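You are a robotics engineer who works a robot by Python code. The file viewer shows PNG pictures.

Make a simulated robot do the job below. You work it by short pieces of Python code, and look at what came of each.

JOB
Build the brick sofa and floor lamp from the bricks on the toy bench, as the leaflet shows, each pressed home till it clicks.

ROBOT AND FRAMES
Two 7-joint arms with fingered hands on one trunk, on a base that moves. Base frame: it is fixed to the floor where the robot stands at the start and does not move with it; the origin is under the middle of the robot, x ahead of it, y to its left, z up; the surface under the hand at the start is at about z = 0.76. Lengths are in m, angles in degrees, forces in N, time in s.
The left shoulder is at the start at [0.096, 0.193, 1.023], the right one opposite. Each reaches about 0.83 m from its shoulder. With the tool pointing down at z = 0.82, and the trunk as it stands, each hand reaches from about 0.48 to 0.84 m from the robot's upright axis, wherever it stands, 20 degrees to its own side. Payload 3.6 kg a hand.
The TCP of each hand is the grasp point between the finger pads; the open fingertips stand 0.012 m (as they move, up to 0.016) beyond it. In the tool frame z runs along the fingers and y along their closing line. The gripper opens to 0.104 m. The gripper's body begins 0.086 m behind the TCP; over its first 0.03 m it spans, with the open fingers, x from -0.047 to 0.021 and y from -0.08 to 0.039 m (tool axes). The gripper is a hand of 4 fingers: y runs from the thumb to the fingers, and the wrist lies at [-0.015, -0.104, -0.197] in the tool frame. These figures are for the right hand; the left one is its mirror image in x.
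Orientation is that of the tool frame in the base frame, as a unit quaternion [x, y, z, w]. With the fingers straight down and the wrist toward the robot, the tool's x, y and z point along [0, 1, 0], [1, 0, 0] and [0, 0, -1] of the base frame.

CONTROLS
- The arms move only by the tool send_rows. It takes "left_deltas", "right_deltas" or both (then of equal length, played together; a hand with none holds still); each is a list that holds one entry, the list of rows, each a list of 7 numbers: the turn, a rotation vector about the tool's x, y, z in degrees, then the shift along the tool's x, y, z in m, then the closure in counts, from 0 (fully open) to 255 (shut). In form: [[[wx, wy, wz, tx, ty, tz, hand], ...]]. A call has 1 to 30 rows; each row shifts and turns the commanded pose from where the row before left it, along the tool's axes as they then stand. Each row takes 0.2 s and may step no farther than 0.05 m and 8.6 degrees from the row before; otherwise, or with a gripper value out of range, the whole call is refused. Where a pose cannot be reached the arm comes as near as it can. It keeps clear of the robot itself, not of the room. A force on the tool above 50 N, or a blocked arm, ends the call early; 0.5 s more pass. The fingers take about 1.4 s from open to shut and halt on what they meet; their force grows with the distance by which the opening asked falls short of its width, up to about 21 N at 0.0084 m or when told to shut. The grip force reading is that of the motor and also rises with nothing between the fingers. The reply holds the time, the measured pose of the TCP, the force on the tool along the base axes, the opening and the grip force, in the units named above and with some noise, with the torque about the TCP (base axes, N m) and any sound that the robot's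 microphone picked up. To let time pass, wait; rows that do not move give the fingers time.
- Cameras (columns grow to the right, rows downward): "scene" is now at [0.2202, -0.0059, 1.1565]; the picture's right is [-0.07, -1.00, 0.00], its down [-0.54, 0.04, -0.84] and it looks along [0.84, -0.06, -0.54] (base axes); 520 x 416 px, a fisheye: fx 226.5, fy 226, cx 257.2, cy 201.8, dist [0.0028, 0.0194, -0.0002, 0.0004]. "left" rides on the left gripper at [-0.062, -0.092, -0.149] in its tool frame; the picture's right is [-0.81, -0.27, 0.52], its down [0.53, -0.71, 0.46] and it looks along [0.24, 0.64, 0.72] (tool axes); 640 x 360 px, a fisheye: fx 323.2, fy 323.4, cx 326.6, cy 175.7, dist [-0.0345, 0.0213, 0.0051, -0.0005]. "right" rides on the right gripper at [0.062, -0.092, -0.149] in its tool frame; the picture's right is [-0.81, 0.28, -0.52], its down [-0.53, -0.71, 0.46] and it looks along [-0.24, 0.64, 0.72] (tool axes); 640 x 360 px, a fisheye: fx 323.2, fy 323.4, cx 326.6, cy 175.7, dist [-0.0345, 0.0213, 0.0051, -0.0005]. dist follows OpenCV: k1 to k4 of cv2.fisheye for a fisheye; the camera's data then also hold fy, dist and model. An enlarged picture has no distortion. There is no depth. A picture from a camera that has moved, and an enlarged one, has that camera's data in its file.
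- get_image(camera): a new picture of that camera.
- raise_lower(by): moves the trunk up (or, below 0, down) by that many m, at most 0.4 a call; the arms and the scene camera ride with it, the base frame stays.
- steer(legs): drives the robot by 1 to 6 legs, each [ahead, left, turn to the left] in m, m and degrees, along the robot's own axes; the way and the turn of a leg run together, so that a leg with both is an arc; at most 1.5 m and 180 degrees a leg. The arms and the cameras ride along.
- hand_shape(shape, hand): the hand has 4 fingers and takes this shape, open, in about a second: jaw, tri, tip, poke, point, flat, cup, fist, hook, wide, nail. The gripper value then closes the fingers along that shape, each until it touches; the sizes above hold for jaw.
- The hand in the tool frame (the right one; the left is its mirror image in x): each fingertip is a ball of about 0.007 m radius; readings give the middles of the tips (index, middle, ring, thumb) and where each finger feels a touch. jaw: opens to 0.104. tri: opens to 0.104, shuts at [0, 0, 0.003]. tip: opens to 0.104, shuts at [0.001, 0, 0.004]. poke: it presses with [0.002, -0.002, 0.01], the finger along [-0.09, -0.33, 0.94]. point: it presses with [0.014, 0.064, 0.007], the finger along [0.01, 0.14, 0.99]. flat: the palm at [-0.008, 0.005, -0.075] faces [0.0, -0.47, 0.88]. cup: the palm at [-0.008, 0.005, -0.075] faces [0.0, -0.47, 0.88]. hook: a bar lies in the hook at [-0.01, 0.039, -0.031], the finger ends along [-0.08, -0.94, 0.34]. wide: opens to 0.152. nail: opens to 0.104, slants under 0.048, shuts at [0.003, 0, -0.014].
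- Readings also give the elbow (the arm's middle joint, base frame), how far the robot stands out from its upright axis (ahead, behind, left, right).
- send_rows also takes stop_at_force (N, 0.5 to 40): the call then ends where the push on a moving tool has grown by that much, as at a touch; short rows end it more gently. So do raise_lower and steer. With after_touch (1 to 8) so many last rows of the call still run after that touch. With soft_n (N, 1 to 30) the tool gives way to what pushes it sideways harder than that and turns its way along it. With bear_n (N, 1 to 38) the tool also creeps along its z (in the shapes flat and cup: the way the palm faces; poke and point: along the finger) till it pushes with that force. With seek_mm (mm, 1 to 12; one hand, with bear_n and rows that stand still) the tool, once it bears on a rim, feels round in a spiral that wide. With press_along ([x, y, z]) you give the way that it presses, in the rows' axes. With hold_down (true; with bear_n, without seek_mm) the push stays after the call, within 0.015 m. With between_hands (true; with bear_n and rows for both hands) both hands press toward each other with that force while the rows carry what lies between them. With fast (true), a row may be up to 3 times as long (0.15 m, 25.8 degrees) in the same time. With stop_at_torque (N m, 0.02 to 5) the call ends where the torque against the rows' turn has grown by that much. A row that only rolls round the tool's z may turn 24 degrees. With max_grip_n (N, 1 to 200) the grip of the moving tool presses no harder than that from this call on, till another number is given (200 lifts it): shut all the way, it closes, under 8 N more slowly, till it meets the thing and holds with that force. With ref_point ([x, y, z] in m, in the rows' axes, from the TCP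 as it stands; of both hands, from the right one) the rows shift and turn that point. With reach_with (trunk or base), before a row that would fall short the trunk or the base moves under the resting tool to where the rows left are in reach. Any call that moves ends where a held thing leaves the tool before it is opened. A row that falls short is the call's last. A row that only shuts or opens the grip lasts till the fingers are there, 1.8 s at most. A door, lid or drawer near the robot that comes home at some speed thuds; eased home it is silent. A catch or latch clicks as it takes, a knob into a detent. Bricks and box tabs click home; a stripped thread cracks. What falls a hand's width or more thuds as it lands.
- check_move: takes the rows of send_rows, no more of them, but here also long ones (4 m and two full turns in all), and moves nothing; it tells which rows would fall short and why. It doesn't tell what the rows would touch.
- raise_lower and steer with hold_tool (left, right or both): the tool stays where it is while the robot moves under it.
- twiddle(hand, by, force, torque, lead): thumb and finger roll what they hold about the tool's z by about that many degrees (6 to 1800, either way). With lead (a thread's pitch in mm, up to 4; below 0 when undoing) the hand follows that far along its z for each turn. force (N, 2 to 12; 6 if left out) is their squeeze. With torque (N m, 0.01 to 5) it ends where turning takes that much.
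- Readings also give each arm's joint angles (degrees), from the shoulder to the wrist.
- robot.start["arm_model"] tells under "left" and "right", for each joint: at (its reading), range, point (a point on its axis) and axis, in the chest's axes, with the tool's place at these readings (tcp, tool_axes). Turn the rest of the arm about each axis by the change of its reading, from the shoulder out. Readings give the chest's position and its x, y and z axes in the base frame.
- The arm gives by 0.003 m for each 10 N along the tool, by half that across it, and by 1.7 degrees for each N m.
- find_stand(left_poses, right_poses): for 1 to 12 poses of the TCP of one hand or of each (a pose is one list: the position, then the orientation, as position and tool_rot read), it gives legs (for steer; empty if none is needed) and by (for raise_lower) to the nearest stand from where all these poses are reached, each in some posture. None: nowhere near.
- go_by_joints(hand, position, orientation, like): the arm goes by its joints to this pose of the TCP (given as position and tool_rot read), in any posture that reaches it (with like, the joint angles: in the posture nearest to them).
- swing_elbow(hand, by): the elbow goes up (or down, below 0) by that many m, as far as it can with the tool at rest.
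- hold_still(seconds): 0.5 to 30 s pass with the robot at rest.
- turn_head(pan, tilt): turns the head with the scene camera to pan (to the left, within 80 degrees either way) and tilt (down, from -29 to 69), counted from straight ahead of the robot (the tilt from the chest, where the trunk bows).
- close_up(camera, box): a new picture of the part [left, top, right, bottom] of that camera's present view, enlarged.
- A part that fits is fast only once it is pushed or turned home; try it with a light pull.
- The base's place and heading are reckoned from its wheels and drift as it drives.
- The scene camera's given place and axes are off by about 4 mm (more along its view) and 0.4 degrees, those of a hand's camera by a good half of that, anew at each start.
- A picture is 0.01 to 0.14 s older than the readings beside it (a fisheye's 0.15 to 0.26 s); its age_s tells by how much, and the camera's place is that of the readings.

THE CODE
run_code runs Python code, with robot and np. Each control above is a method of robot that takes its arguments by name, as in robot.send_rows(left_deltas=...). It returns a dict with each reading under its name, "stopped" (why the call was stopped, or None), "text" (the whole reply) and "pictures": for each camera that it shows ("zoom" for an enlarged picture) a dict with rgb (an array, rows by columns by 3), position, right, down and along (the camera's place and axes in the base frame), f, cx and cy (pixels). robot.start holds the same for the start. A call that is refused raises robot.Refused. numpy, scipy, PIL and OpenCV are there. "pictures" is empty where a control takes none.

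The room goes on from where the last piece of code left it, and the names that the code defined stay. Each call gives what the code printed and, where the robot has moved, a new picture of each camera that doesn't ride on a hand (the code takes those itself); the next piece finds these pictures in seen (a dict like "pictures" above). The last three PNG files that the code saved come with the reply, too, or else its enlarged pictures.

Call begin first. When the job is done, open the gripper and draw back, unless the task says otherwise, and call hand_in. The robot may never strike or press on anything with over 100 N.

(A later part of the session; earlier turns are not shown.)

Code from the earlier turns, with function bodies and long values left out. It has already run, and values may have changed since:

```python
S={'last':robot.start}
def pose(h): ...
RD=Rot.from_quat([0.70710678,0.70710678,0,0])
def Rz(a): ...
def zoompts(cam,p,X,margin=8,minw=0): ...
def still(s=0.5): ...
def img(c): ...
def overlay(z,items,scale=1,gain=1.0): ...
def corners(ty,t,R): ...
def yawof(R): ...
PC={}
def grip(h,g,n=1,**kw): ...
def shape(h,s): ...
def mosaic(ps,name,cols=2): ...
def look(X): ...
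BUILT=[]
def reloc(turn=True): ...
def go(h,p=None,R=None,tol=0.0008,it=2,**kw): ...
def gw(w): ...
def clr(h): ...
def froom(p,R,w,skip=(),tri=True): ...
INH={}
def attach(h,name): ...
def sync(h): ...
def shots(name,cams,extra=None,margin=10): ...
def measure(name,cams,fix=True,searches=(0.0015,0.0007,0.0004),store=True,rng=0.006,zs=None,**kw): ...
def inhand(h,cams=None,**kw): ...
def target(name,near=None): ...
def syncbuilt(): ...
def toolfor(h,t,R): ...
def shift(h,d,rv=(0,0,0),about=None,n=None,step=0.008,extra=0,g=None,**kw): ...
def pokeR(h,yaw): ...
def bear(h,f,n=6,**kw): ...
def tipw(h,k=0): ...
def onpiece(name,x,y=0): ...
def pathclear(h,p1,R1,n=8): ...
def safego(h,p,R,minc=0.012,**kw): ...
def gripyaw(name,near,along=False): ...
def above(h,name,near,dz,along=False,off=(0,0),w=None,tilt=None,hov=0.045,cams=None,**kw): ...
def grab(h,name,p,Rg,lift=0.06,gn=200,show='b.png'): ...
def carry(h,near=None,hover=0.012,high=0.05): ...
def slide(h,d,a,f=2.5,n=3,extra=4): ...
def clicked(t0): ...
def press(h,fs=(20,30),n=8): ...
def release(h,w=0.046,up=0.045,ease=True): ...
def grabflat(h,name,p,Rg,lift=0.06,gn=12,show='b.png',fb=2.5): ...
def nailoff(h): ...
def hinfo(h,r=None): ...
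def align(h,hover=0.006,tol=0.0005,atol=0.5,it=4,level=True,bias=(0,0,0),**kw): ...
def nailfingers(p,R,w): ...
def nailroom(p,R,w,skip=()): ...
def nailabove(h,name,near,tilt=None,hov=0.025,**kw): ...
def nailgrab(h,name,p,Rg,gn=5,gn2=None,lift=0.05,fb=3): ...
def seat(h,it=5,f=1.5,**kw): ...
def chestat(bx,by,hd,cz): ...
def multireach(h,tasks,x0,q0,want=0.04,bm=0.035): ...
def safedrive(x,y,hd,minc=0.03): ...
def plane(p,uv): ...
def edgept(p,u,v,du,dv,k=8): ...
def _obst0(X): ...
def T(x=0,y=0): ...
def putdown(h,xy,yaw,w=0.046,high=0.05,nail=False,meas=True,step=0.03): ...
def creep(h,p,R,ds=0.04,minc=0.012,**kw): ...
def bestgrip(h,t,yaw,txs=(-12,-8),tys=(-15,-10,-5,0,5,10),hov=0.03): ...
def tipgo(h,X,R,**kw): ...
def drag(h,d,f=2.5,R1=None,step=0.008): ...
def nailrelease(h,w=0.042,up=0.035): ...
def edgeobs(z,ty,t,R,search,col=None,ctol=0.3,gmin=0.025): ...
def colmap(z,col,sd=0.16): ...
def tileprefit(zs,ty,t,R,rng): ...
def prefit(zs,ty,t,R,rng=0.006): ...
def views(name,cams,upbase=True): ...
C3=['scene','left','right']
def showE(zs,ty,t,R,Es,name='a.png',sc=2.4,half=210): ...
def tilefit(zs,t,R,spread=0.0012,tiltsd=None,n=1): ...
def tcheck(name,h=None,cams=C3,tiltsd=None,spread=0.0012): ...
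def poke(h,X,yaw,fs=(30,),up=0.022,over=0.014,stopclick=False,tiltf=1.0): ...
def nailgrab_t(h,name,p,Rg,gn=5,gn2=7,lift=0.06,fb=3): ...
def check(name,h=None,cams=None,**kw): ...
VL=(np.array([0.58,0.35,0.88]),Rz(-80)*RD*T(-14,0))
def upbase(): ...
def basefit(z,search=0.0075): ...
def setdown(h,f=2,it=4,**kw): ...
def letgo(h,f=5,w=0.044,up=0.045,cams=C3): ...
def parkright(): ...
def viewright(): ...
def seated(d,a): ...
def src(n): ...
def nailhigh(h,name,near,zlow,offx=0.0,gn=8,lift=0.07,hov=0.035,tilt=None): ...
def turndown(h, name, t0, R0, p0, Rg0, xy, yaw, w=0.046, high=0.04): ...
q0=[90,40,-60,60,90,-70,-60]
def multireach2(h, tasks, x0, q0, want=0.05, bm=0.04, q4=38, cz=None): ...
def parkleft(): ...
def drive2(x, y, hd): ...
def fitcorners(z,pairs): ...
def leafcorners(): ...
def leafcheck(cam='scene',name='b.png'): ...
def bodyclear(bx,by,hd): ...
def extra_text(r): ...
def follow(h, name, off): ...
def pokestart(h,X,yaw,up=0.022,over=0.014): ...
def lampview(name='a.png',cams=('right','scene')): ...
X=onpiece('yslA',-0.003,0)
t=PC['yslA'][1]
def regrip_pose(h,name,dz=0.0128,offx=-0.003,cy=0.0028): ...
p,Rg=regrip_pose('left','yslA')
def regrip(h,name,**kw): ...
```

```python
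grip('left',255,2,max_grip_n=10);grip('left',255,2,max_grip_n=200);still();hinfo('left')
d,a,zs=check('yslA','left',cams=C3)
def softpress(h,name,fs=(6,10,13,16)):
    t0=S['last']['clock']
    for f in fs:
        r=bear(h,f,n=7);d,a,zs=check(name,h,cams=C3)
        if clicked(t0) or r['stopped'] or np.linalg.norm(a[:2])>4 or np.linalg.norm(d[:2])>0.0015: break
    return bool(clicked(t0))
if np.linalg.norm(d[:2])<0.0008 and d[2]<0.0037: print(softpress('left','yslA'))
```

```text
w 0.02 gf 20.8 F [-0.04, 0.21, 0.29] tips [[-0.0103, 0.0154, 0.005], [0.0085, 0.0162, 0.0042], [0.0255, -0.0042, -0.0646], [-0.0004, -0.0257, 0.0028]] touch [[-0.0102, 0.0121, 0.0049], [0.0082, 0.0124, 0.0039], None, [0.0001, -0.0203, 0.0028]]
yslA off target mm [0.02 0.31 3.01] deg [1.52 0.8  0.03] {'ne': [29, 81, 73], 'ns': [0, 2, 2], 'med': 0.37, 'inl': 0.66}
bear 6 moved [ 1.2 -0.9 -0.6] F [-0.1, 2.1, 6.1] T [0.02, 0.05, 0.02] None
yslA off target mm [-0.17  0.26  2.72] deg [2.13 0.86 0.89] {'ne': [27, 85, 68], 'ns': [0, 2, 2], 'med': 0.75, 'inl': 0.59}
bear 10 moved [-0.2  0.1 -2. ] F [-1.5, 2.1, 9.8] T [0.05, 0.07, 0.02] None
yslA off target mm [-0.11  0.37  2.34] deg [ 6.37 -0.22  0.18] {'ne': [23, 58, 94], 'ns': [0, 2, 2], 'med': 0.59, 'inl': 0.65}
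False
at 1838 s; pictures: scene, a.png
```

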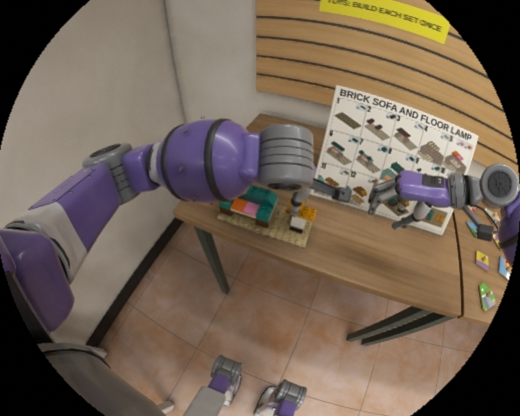

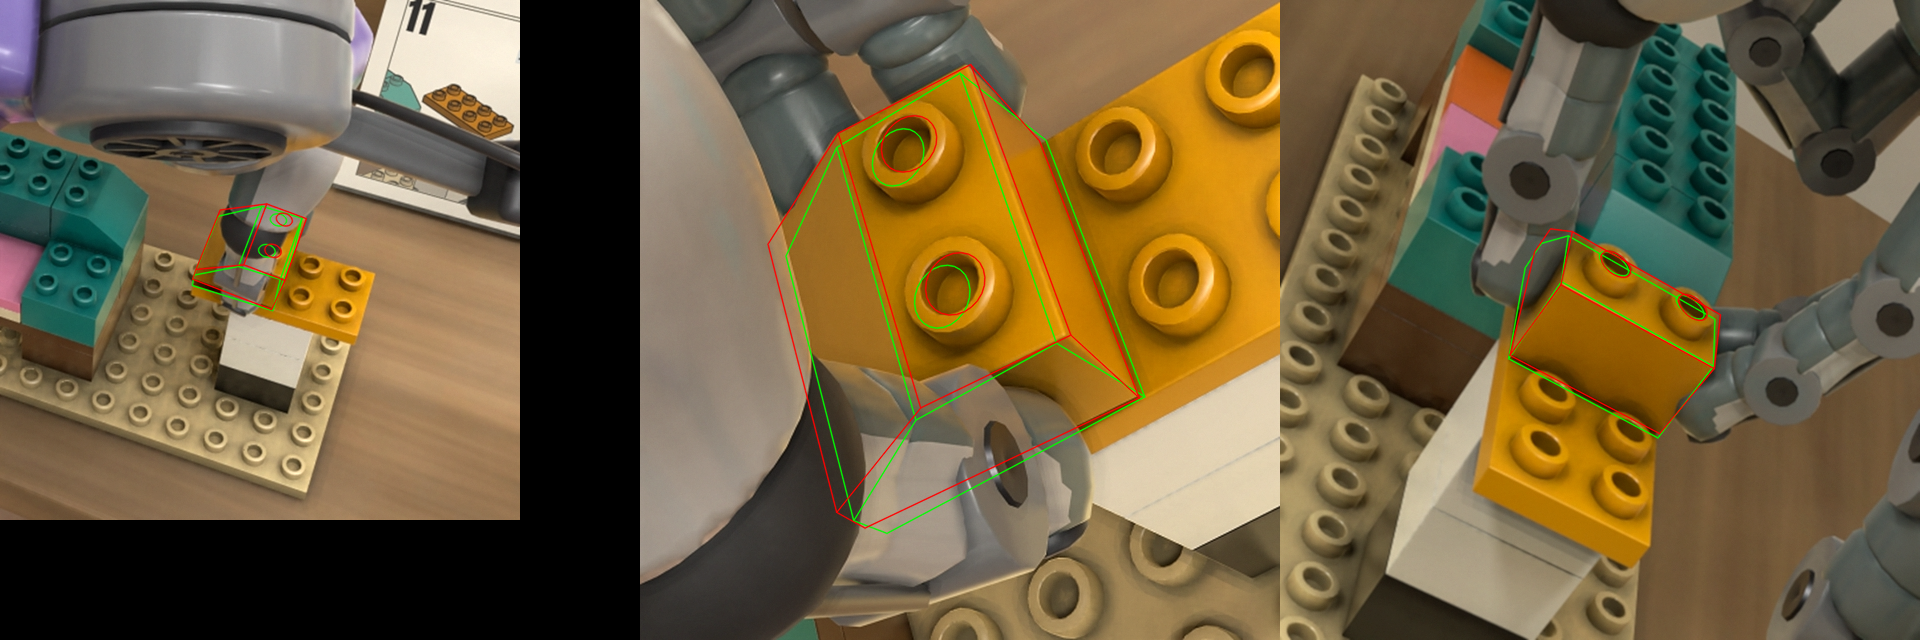

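```python
t0=S['last']['clock']
for f in (13,16,19):
    r=bear('left',f,n=7);d,a,zs=check('yslA','left',cams=C3)
    if clicked(t0) or r['stopped'] or np.linalg.norm(a[:2])>9 or np.linalg.norm(d[:2])>0.002: break
hinfo('left')
```

```text
bear 13 moved [ 0.5 -1.1 -1. ] F [-1.8, 0.3, 12.5] T [0.03, 0.09, -0.03] None
yslA off target mm [-0.09  0.61  1.7 ] deg [7.87 0.18 0.57] {'ne': [26, 56, 77], 'ns': [0, 2, 2], 'med': 0.32, 'inl': 0.72}
bear 16 moved [-1.1  0.3 -1.4] F [-1.9, 1.3, 15.9] T [-0.04, 0.08, -0.02] None
yslA off target mm [-0.02  0.55  0.22] deg [2.2  0.4  0.64] {'ne': [35, 74, 74], 'ns': [0, 2, 2], 'med': 0.4, 'inl': 0.7}
  >> 1843.2 ['heard: click']
bear 19 moved [ 1.4 -1.1 -0.7] F [-0.9, 0.3, 18.8] T [-0.06, 0.11, 0.03] None
yslA off target mm [-0.06 -0.04 -0.52] deg [-1.62  0.27  0.55] {'ne': [33, 79, 74], 'ns': [0, 2, 2], 'med': 0.51, 'inl': 0.7}
 w 0.0221 gf 20.7 F [-1.24, 0.95, 17.95] tips [[-0.008, 0.014, 0.0037], [0.0089, 0.0156, 0.0035], [0.0255, -0.0042, -0.0646], [0.0, -0.0254, 0.0035]] touch [[-0.0076, 0.0109, 0.0039], [0.0083, 0.0115, 0.0028], None, [0.0003, -0.0205, 0.0031]]
at 1843 s; pictures: scene, a.png
```

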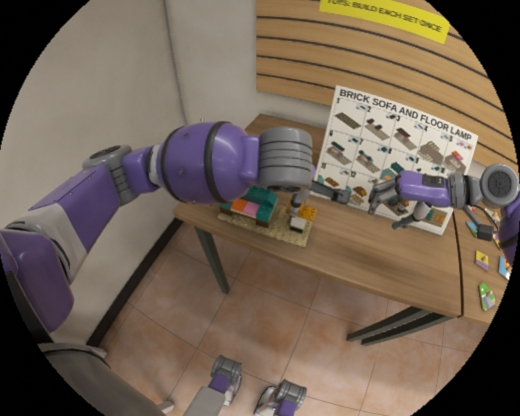

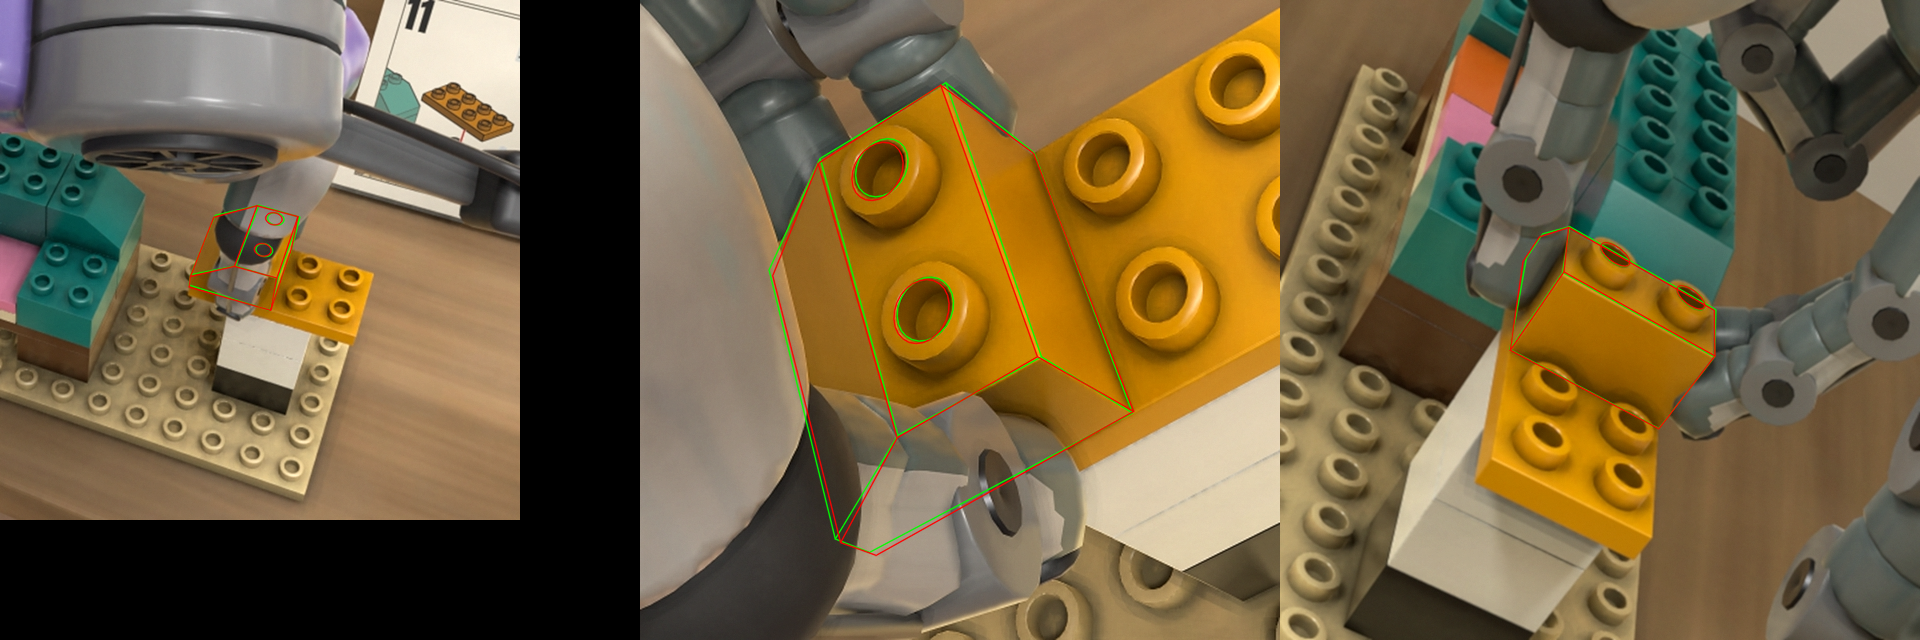

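```python
bear('left',8,n=5)
release('left',w=0.048,up=0.045)
tt,Rt=target('yslA',90);PC['yslA']=['s22',tt,Rt]
d,a,zs=check('yslA',cams=C3)
if abs(d[2])<0.0007: BUILT.append('yslA');syncbuilt()
t=PC['yslB'][1];print(t,yawof(PC['yslB'][2]))
x=multireach2('right',[(t+[0,0,0.013],(66.5,67.5),(-1,1),(-1,1)),(t+[0,0,0.11],(50,67.5),(-1,1),(-1,1))],[0.2,0.08,0],q0,q4=45)
x=multireach2('left',[(t+[0,0,0.013],(66.5,67.5),(-1,1),(-1,1)),(t+[0,0,0.11],(50,67.5),(-1,1),(-1,1))],[0.1,0.0,0],[97,12,-63,45,21,-90,96],q4=40)
```

```text
bear 8 moved [-0.2  0.1  0.1] F [-0.1, 0.6, 8.0] T [-0.05, 0.05, 0.01] None
bear 1.5 moved [-0.2  1.4  1.6] F [0.7, -0.7, 0.8] T [-0.07, -0.06, -0.01] None
 base moved [-0.5   0.76  0.  ] -0.13 (30, 0.05384651311199207)
yslA off target mm [-0.35  0.59 -0.05] deg [1.25 0.54 0.72] {'ne': [18, 57, 89], 'ns': [1, 2, 2], 'med': 0.44, 'inl': 0.79}
[0.7689 0.2097 0.7606] -22.888225957682625
cost 0.13 stand [0.194 0.166 1.815] [np.float64(0.237), np.float64(0.077)]
   [101.  24. -83.  81.  76. -50. -10.  67.   1.  -1.] [0.035 0.061 0.257 0.018] elb [ 0.56 -0.12  1.  ] err 0.0002
   [102.  24. -66.  86.  75. -66.  -9.  66.  -0.   0.] [0.064 0.07  0.256 0.116] elb [ 0.57 -0.12  1.01] err 0.0
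cost 0.47 stand [ 0.1   -0.078 10.264] [np.float64(0.319), np.float64(0.21)]
   [100.   8. -63.  42.  22. -85.  89.  67.   1.  -1.] [0.019 0.101 0.261 0.018] elb [0.43 0.19 1.  ] err 0.0004
   [105.  16. -61.  59.  27. -93.  74.  53.   1.   0.] [0.05  0.101 0.262 0.116] elb [0.43 0.24 1.03] err 0.0
at 1850 s; pictures: scene, a.png
```

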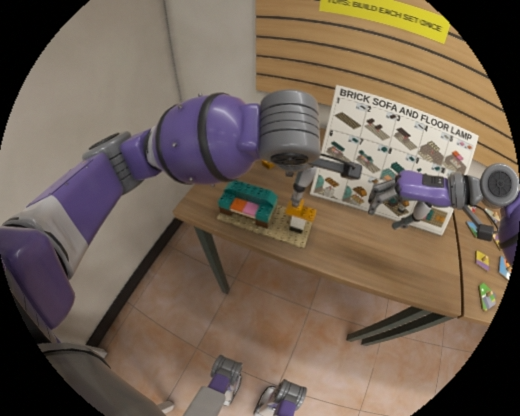

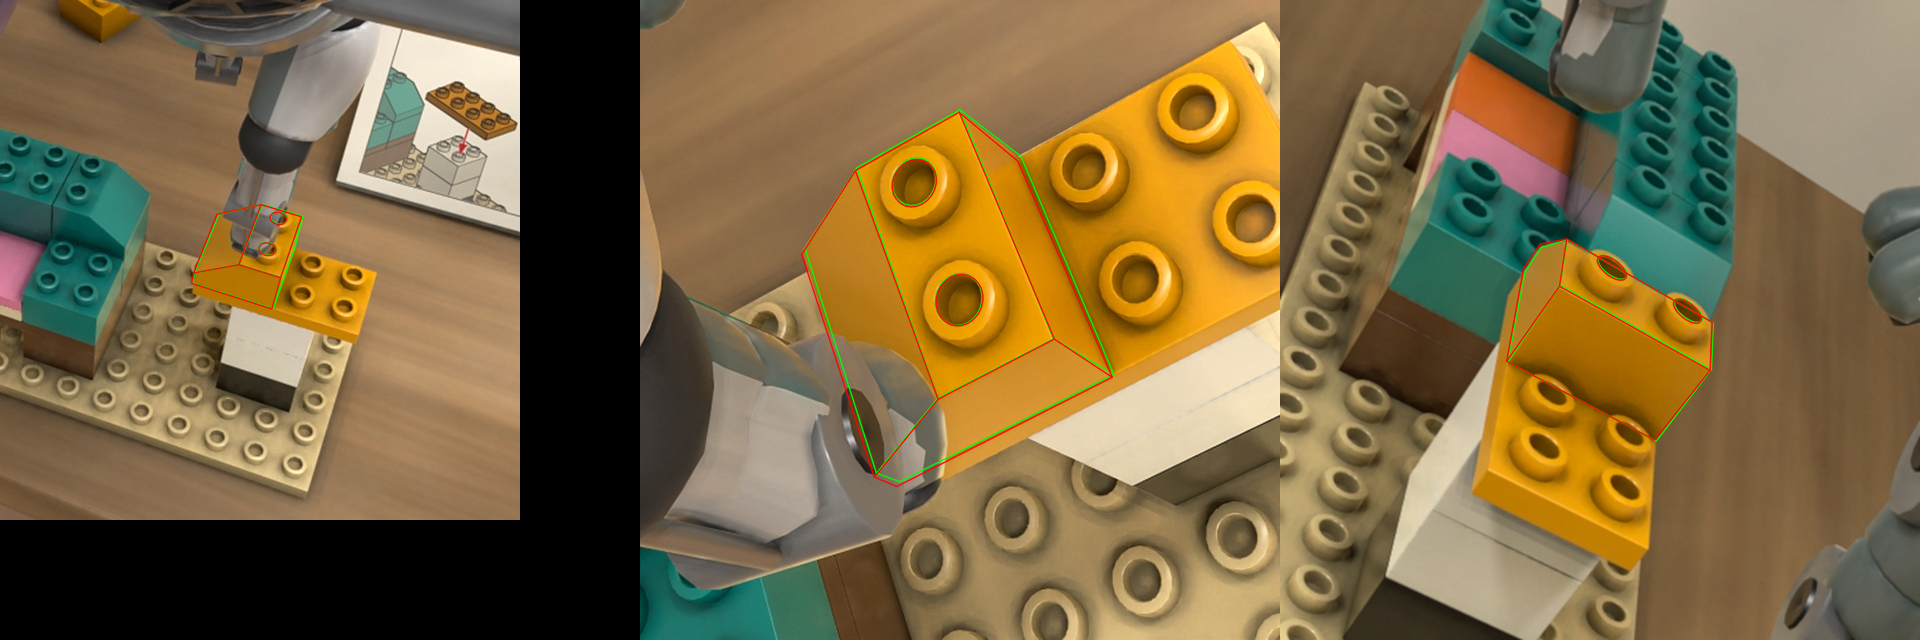

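```python
p,R=pose('left');safego('left',[0.60,0.16,0.91],Rz(-20)*RD,it=0)
parkleft()
safego('right',[0.52,-0.25,0.92],Rz(50)*RD,it=0);parkright()
z=upbase();safedrive(0.19,0.14,0);z=reloc()
look([0.75,0.05,0.82]);lc=leafcheck()
zs,m=measure('yslB',['scene']);t=m[1]
safego('right',[0.62,-0.08,0.92],Rz(40)*RD,it=0)
print(pathclear('right',[0.70,0.17,0.91],Rz(55)*RD),pathclear('right',t+[0,0,0.013],Rz(67)*RD))
mosaic([overlay(z,[PC['base'],PC['yslA']]),lc,overlay(zs[0],[m])],'a.png',3)
```

```text
base [0.5769 0.1423 0.7606] -88.85 (29, 0.03884485442679875)
drive clearance [0.427 0.233 0.082]
base [0.1925, 0.1415, 0.5] None
reloc [ 1.5252 -1.0391  0.    ] -0.09 31 0.04
yslB [0.7709 0.208  0.7606] d [ 0.33 -0.36  0.  ] rpy [  0.     0.   -24.56] {'ne': [68], 'ns': [0], 'med': 0.73, 'inl': 0.68}
(array([0.072, 0.092, 0.326, 0.155]), np.float64(0.0), array([106.,  31., -70., 108.,  68., -70.,  19.])) (array([0.021, 0.059, 0.256, 0.019]), np.float64(0.0), array([ 97.,  17., -74.,  74.,  74., -54., -16.]))
at 1868 s; pictures: scene, a.png
```

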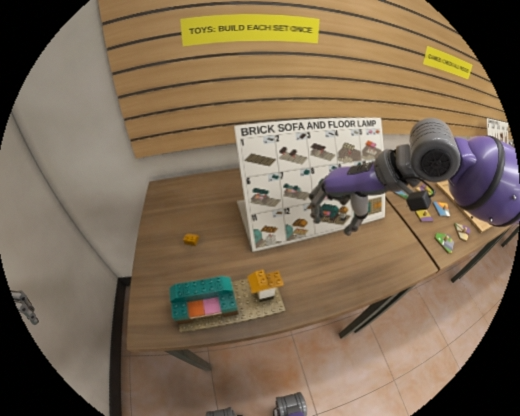

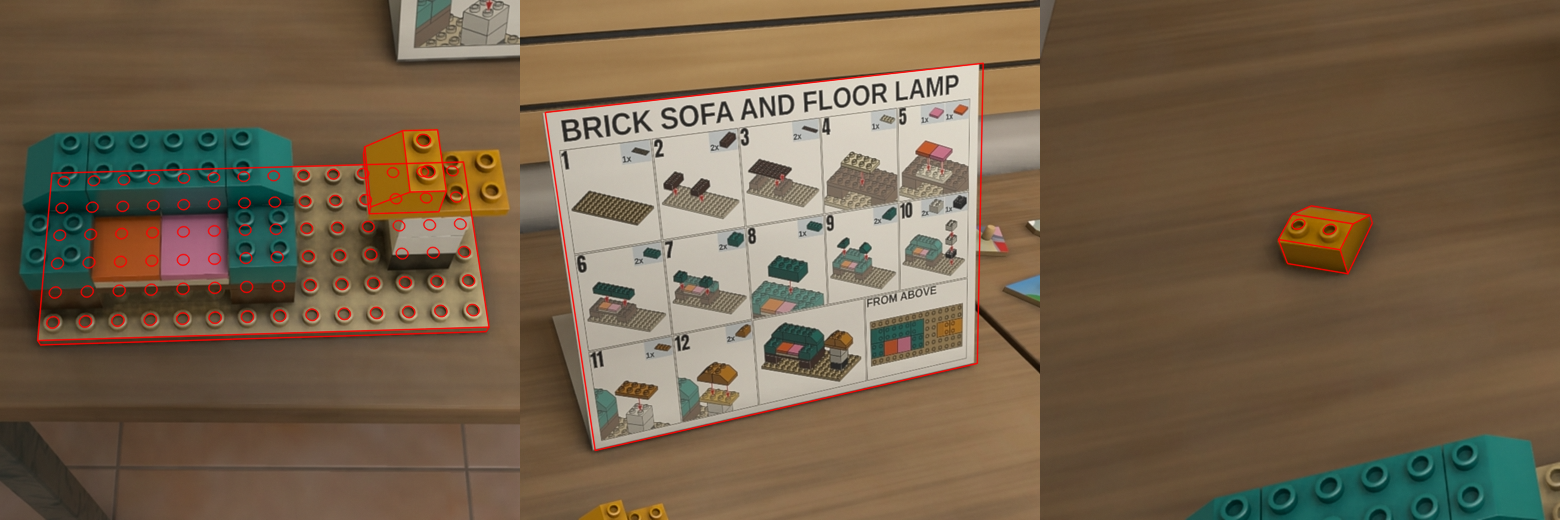

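```python
PC['yslB'][2]=Rz(-22.9)
safego('right',[0.70,0.17,0.91],Rz(55)*RD,it=0);print(clr('right'),S['last']['right_joint angles'])
for tx in (0,4):
    for ty_ in (0,-5,-9):
        Rg=Rz(67)*RD*T(tx,ty_);print(tx,ty_,pathclear('right',t+[0,0,0.013],Rg),pathclear('right',t+[0,0,0.06],Rg)[0])
```

```text
[0.099 0.133 0.323 0.155] [107.4, 31.3, -70.9, 107.8, 69.6, -69.2, 19.1]
0 0 (array([0.028, 0.059, 0.256, 0.019]), np.float64(0.0), array([ 98.,  17., -76.,  74.,  75., -54., -15.])) [0.047 0.059 0.256 0.066]
0 -5 (array([0.043, 0.07 , 0.262, 0.018]), np.float64(0.0), array([ 98.,  18., -78.,  79.,  68., -52., -11.])) [0.058 0.07  0.262 0.065]
0 -9 (array([0.054, 0.08 , 0.267, 0.017]), np.float64(0.0), array([ 99.,  19., -80.,  82.,  63., -51.,  -7.])) [0.067 0.079 0.267 0.064]
4 0 (array([0.035, 0.062, 0.254, 0.016]), np.float64(0.0), array([100.,  15., -77.,  72.,  75., -58., -15.])) [0.053 0.062 0.254 0.063]
4 -5 (array([0.051, 0.072, 0.26 , 0.015]), np.float64(0.0), array([100.,  16., -79.,  76.,  69., -56., -10.])) [0.066 0.072 0.26  0.062]
4 -9 (array([0.063, 0.08 , 0.265, 0.014]), np.float64(0.0), array([101.,  16., -81.,  80.,  63., -55.,  -6.])) [0.075 0.081 0.265 0.061]
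at 1871 s; pictures: scene
```

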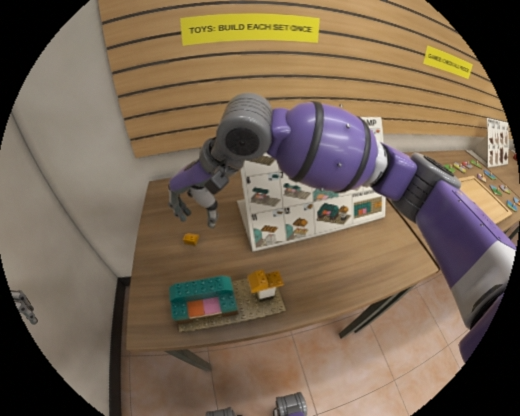

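```python
print(S['last']['right_shape']);grip('right',gw(0.05),max_grip_n=200)
p,Rg=above('right','yslB',67,0.0135,off=(-0.0022,0),tilt=T(0,-4),hov=0.045)
h='right'
go(h,p+[0,0,0.012],Rg,step=0.015,it=1);print(clr(h));r=go(h,p,Rg,step=0.006,it=2,tol=0.001);print('at',((pose(h)[0]-p)*1000).round(1),r[h+'_mean force'],clr(h))
grip(h,255,1,max_grip_n=200);still();hinfo(h)
zs1,m1=measure('yslB',[h]);attach(h,'yslB');print(INH[h][0]*1000,(RD*INH[h][1]).as_euler('xyz',degrees=True))
shift(h,[0,0,0.012],step=0.006);shift(h,[-0.005,0,0.05],step=0.016);still();hinfo(h)
sync(h);zs2=shots('yslB',[h,'scene'])
mosaic([overlay(zs1[0],[m1],gain=1.3)]+[overlay(zz,[PC['yslB']],gain=1.3) for zz in zs2],'b.png',3)
```

```text
tri
room {'yslB': 9.0, 'base': 116.9, 'tealA': 126.9}
yslB [0.7685 0.208  0.7606] d [-2.34  0.03  0.  ] rpy [  0.     0.   -23.44] {'ne': [160], 'ns': [2], 'med': 0.76, 'inl': 0.62}
[101.9, 18.8, -75.7, 81.6, 71.7, -56.8, -9.7] [0.058 0.07  0.263 0.065]
[0.052 0.072 0.265 0.032]
at [-0.1  0.1 -0.7] [-0.57, 0.28, 0.18] [0.046 0.073 0.265 0.019]
 w 0.0253 gf 21.2 F [0.29, -0.07, 0.14] tips [[0.0078, 0.0194, 0.0045], [-0.0088, 0.019, 0.0036], [-0.0245, -0.0065, -0.0645], [0.0005, -0.0211, 0.0031]] touch [[0.0078, 0.0148, 0.0041], [-0.0082, 0.0147, 0.0039], None, [0.0002, -0.0171, 0.0035]]
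yslB [0.7711 0.2069 0.7606] d [ 2.54 -1.16  0.  ] rpy [  0.     0.   -24.16] {'ne': [121], 'ns': [2], 'med': 0.74, 'inl': 0.62}
[-4.235  -0.0465 13.1301] [  0.1686   4.0298 -90.7022]
 w 0.0253 gf 20.8 F [0.13, 0.04, -0.45] tips [[0.0078, 0.0194, 0.0045], [-0.0088, 0.019, 0.0036], [-0.0249, -0.0047, -0.0641], [0.0005, -0.0211, 0.0031]] touch [[0.0087, 0.0148, 0.0041], [-0.0087, 0.0154, 0.0041], None, [0.0005, -0.0174, 0.0033]]
at 1884 s; pictures: scene, a.png, b.png
```

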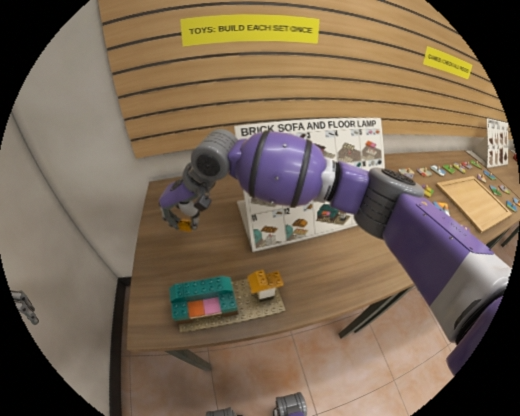

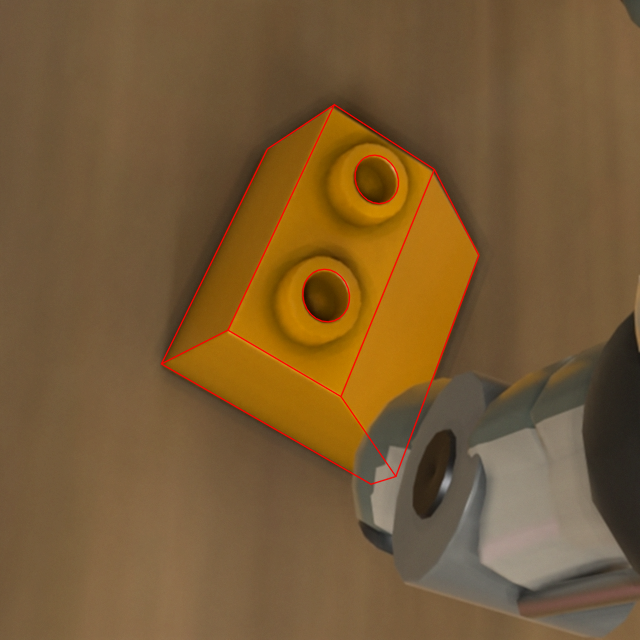

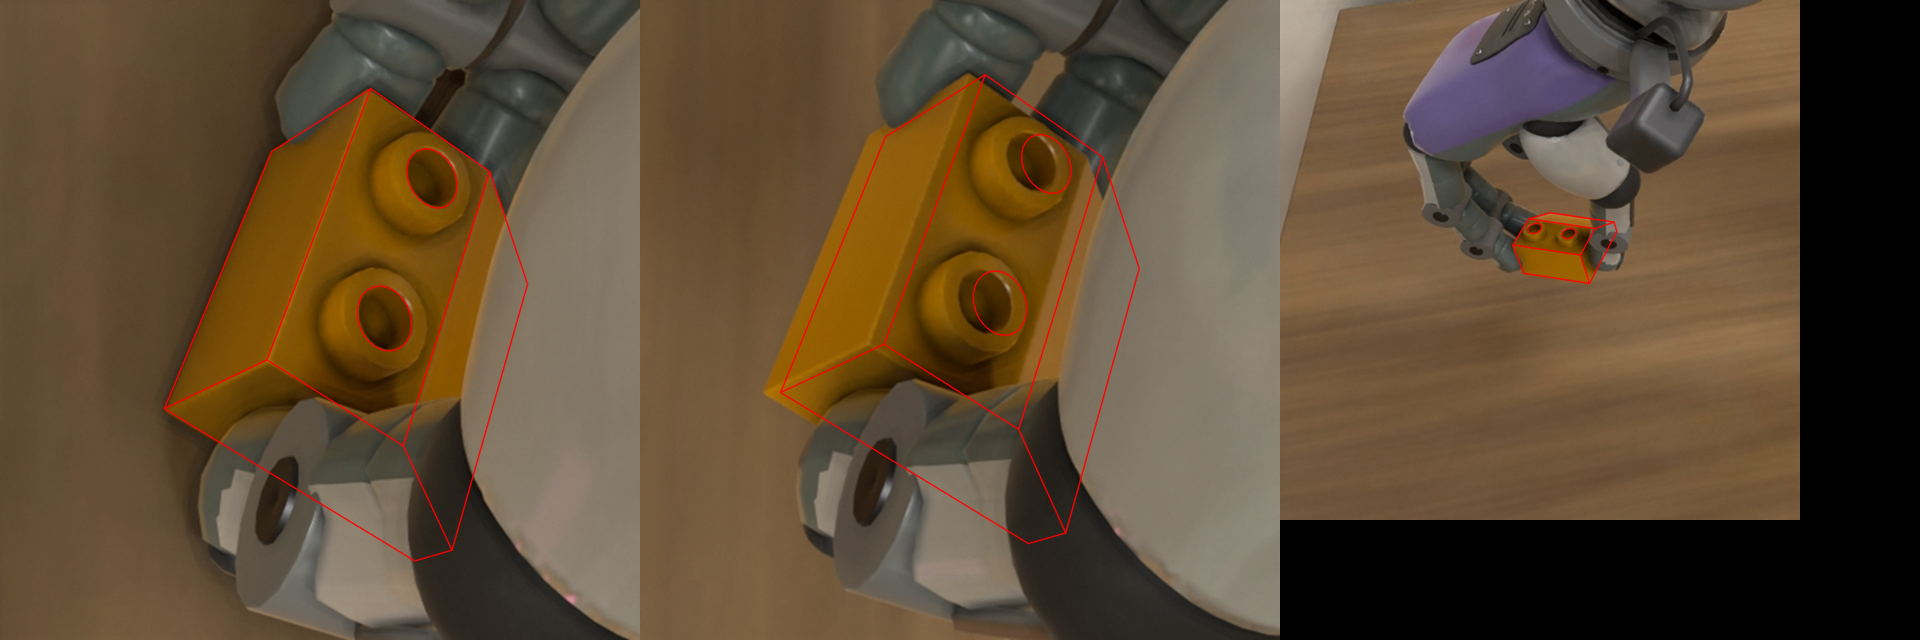

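```python
safego('right',[0.72,0.20,0.90],Rz(45)*RD,it=0,step=0.02)
safego('right',[0.68,0.17,0.905],Rz(10)*RD,it=0,step=0.02)
safedrive(0.08,0.02,0)
look(PC['base'][1]);z=reloc()
safego('left',[0.50,0.36,0.92],Rz(-50)*RD,it=0)
VL2=(np.array([0.58,0.27,0.915]),VL[1]);safego('left',*VL2,it=0)
zs,m=inhand('right',cams=['right','left','scene'])
mosaic([overlay(z,[PC['base'],PC['yslA']])]+[overlay(zz,[m],gain=1.3) for zz in zs[:2]],'a.png',3)
```

```text
drive clearance [0.441 0.097 0.081]
base [0.0773, 0.0235, -0.2] None
reloc [-1.2273  0.9119  0.    ] 0.08 31 0.1
yslB [0.565  0.0422 0.8918] d [-0.35  0.19  0.92] rpy [ -0.11   4.44 -80.69] {'ne': [94, 90, 23], 'ns': [2, 1, 0], 'med': 0.63, 'inl': 0.62}
 in hand [-3.98 -0.36 12.21] [ -0.04   4.35 -90.18]
at 1897 s; pictures: scene, a.png
```

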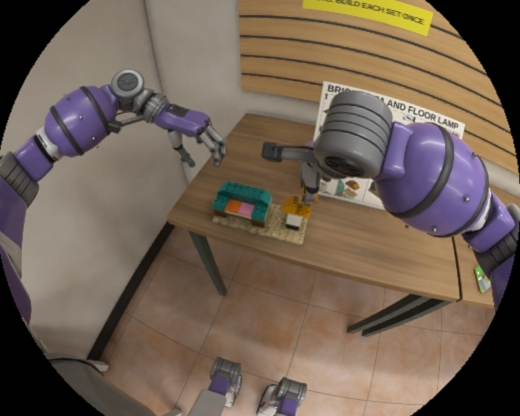

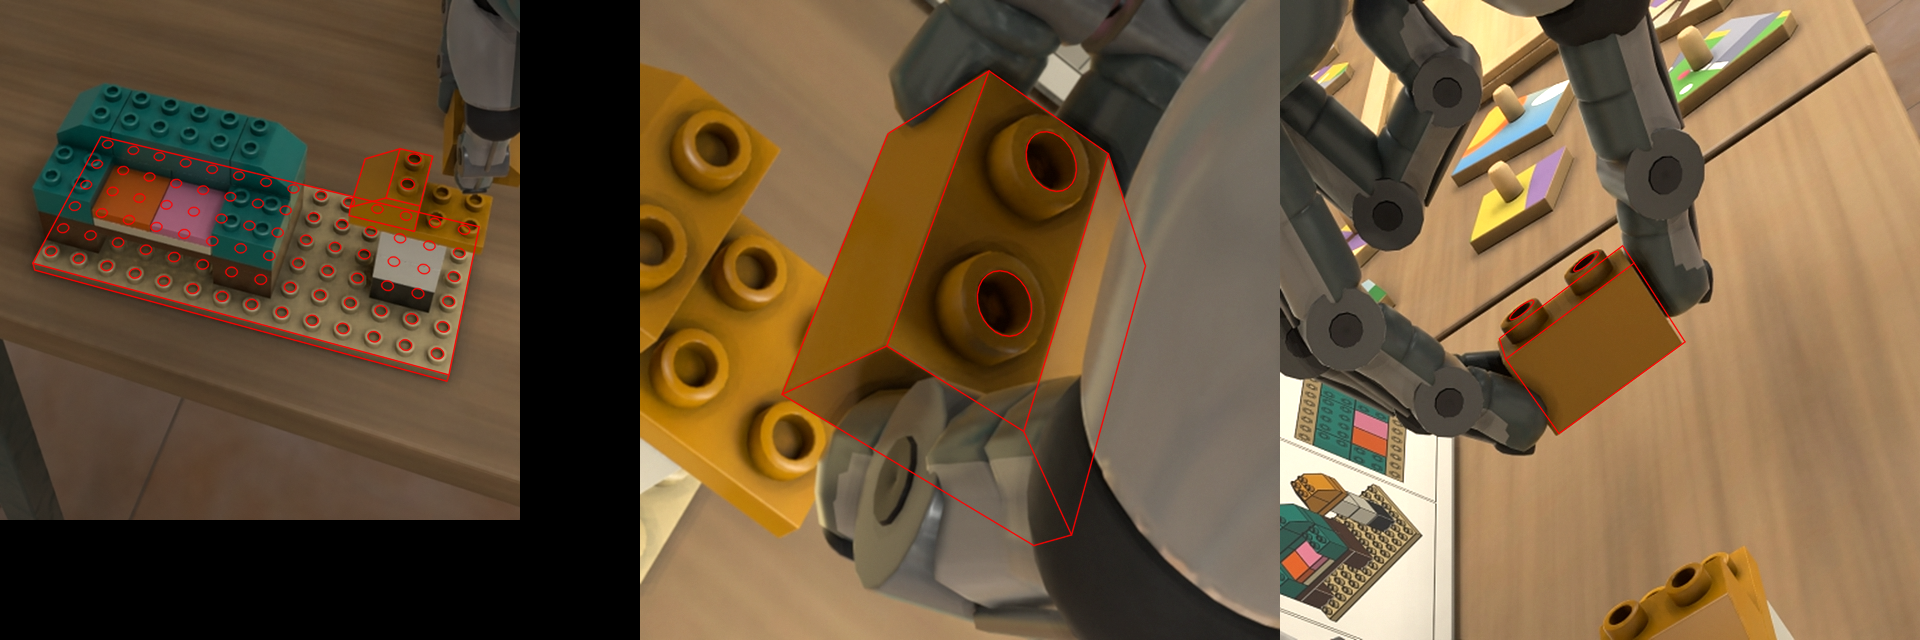

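```python
sync('right');tt,Rt=target('yslB',-90);pp,RR=toolfor('right',tt+[0,-0.003,0.032],Rt)
safego('right',pp+[0,0,0.02],RR,step=0.012,it=0);safego('right',pp,RR,step=0.01,it=0);sync('right');print(S['last']['right_joint angles'],clr('right'))
d,a=align('right',hover=0.027,bias=(0,-0.0022,0),it=3,cams=C3,tol=0.0007)
```

```text
[105.2, 17.7, -78.8, 111.9, 38.6, -101.7, 80.1] [0.114 0.162 0.438 0.119]
yslB off target mm [-2.44 -2.14 30.2 ] deg [ 0.44 -0.14  0.27] {'ne': [42, 78, 77], 'ns': [0, 2, 2], 'med': 0.63, 'inl': 0.67}
yslB off target mm [-0.25 -2.53 27.3 ] deg [-0.1  -0.69 -0.17] {'ne': [34, 68, 86], 'ns': [0, 2, 2], 'med': 0.72, 'inl': 0.63}
at 1901 s; pictures: scene, a.png
```

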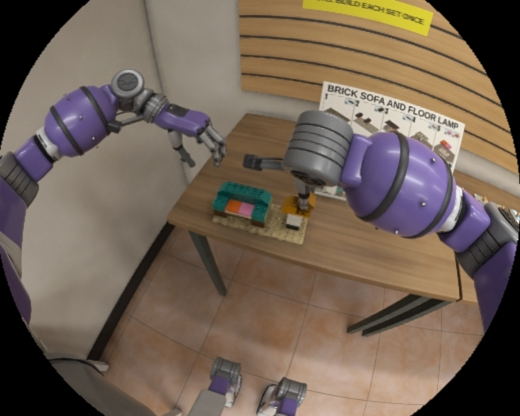

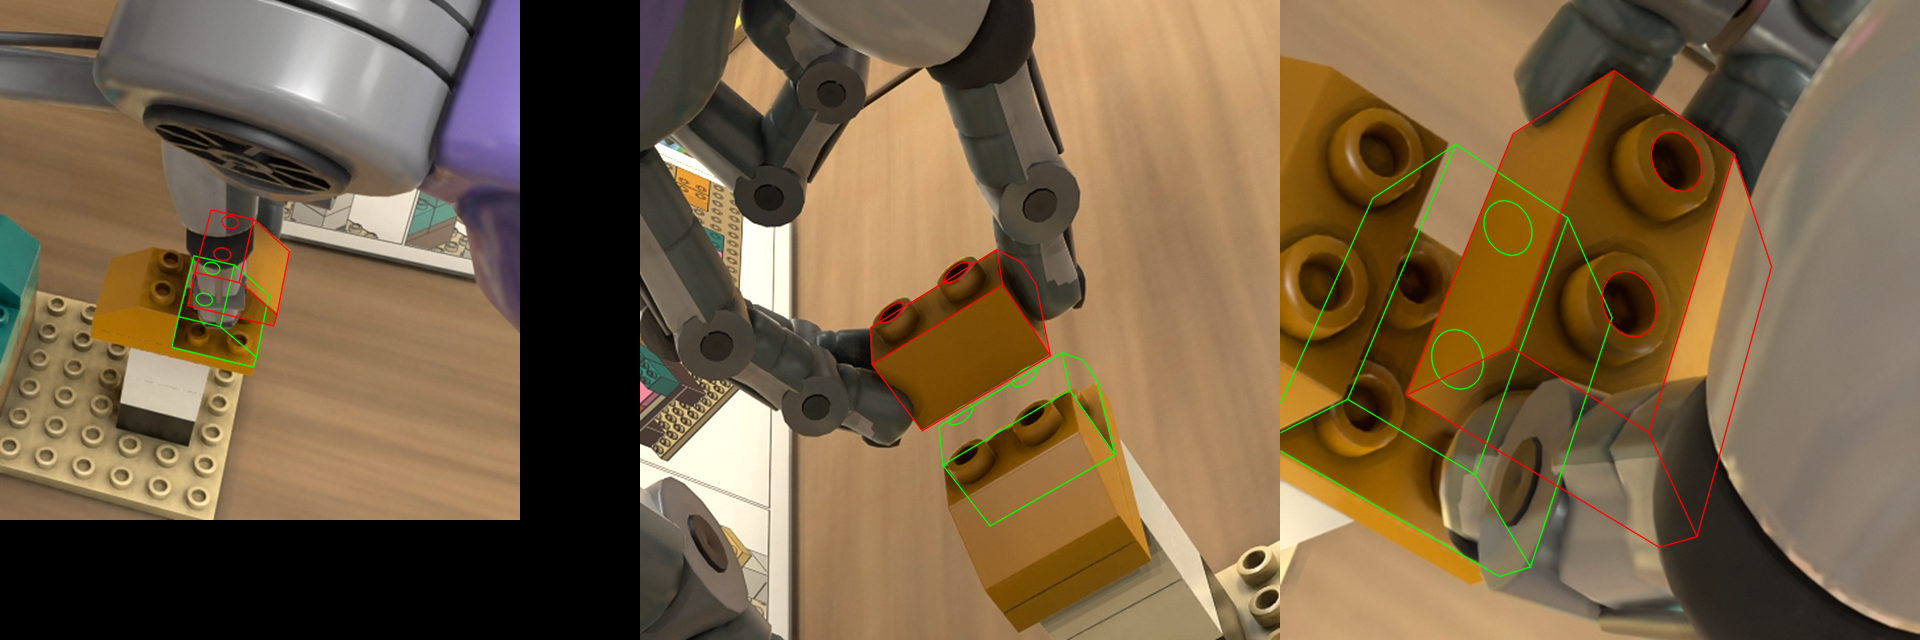

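```python
z=upbase()
d,a,zs=check('yslA',cams=C3,show='b.png');syncbuilt()
d,a,zs=check('yplate',cams=C3,show='c.png');syncbuilt()
d,a,zs=check('yslB','right',cams=C3)
```

```text
base [0.5772 0.1422 0.7606] -88.86 (31, 0.05763323780243468)
yslA off target mm [-0.04 -0.08 -0.54] deg [1.07 0.59 1.01] {'ne': [143, 68, 164], 'ns': [2, 2, 2], 'med': 0.67, 'inl': 0.63}
yplate off target mm [-0.02 -0.26 -0.27] deg [1.12 1.3  0.97] {'ne': [8, 16, 78], 'ns': [3, 0, 2], 'med': 0.3, 'inl': 0.79}
yslB off target mm [-0.39 -2.46 27.42] deg [-0.1  -0.31 -0.23] {'ne': [38, 67, 76], 'ns': [0, 2, 2], 'med': 0.73, 'inl': 0.63}
at 1901 s; pictures: b.png, c.png, a.png
```

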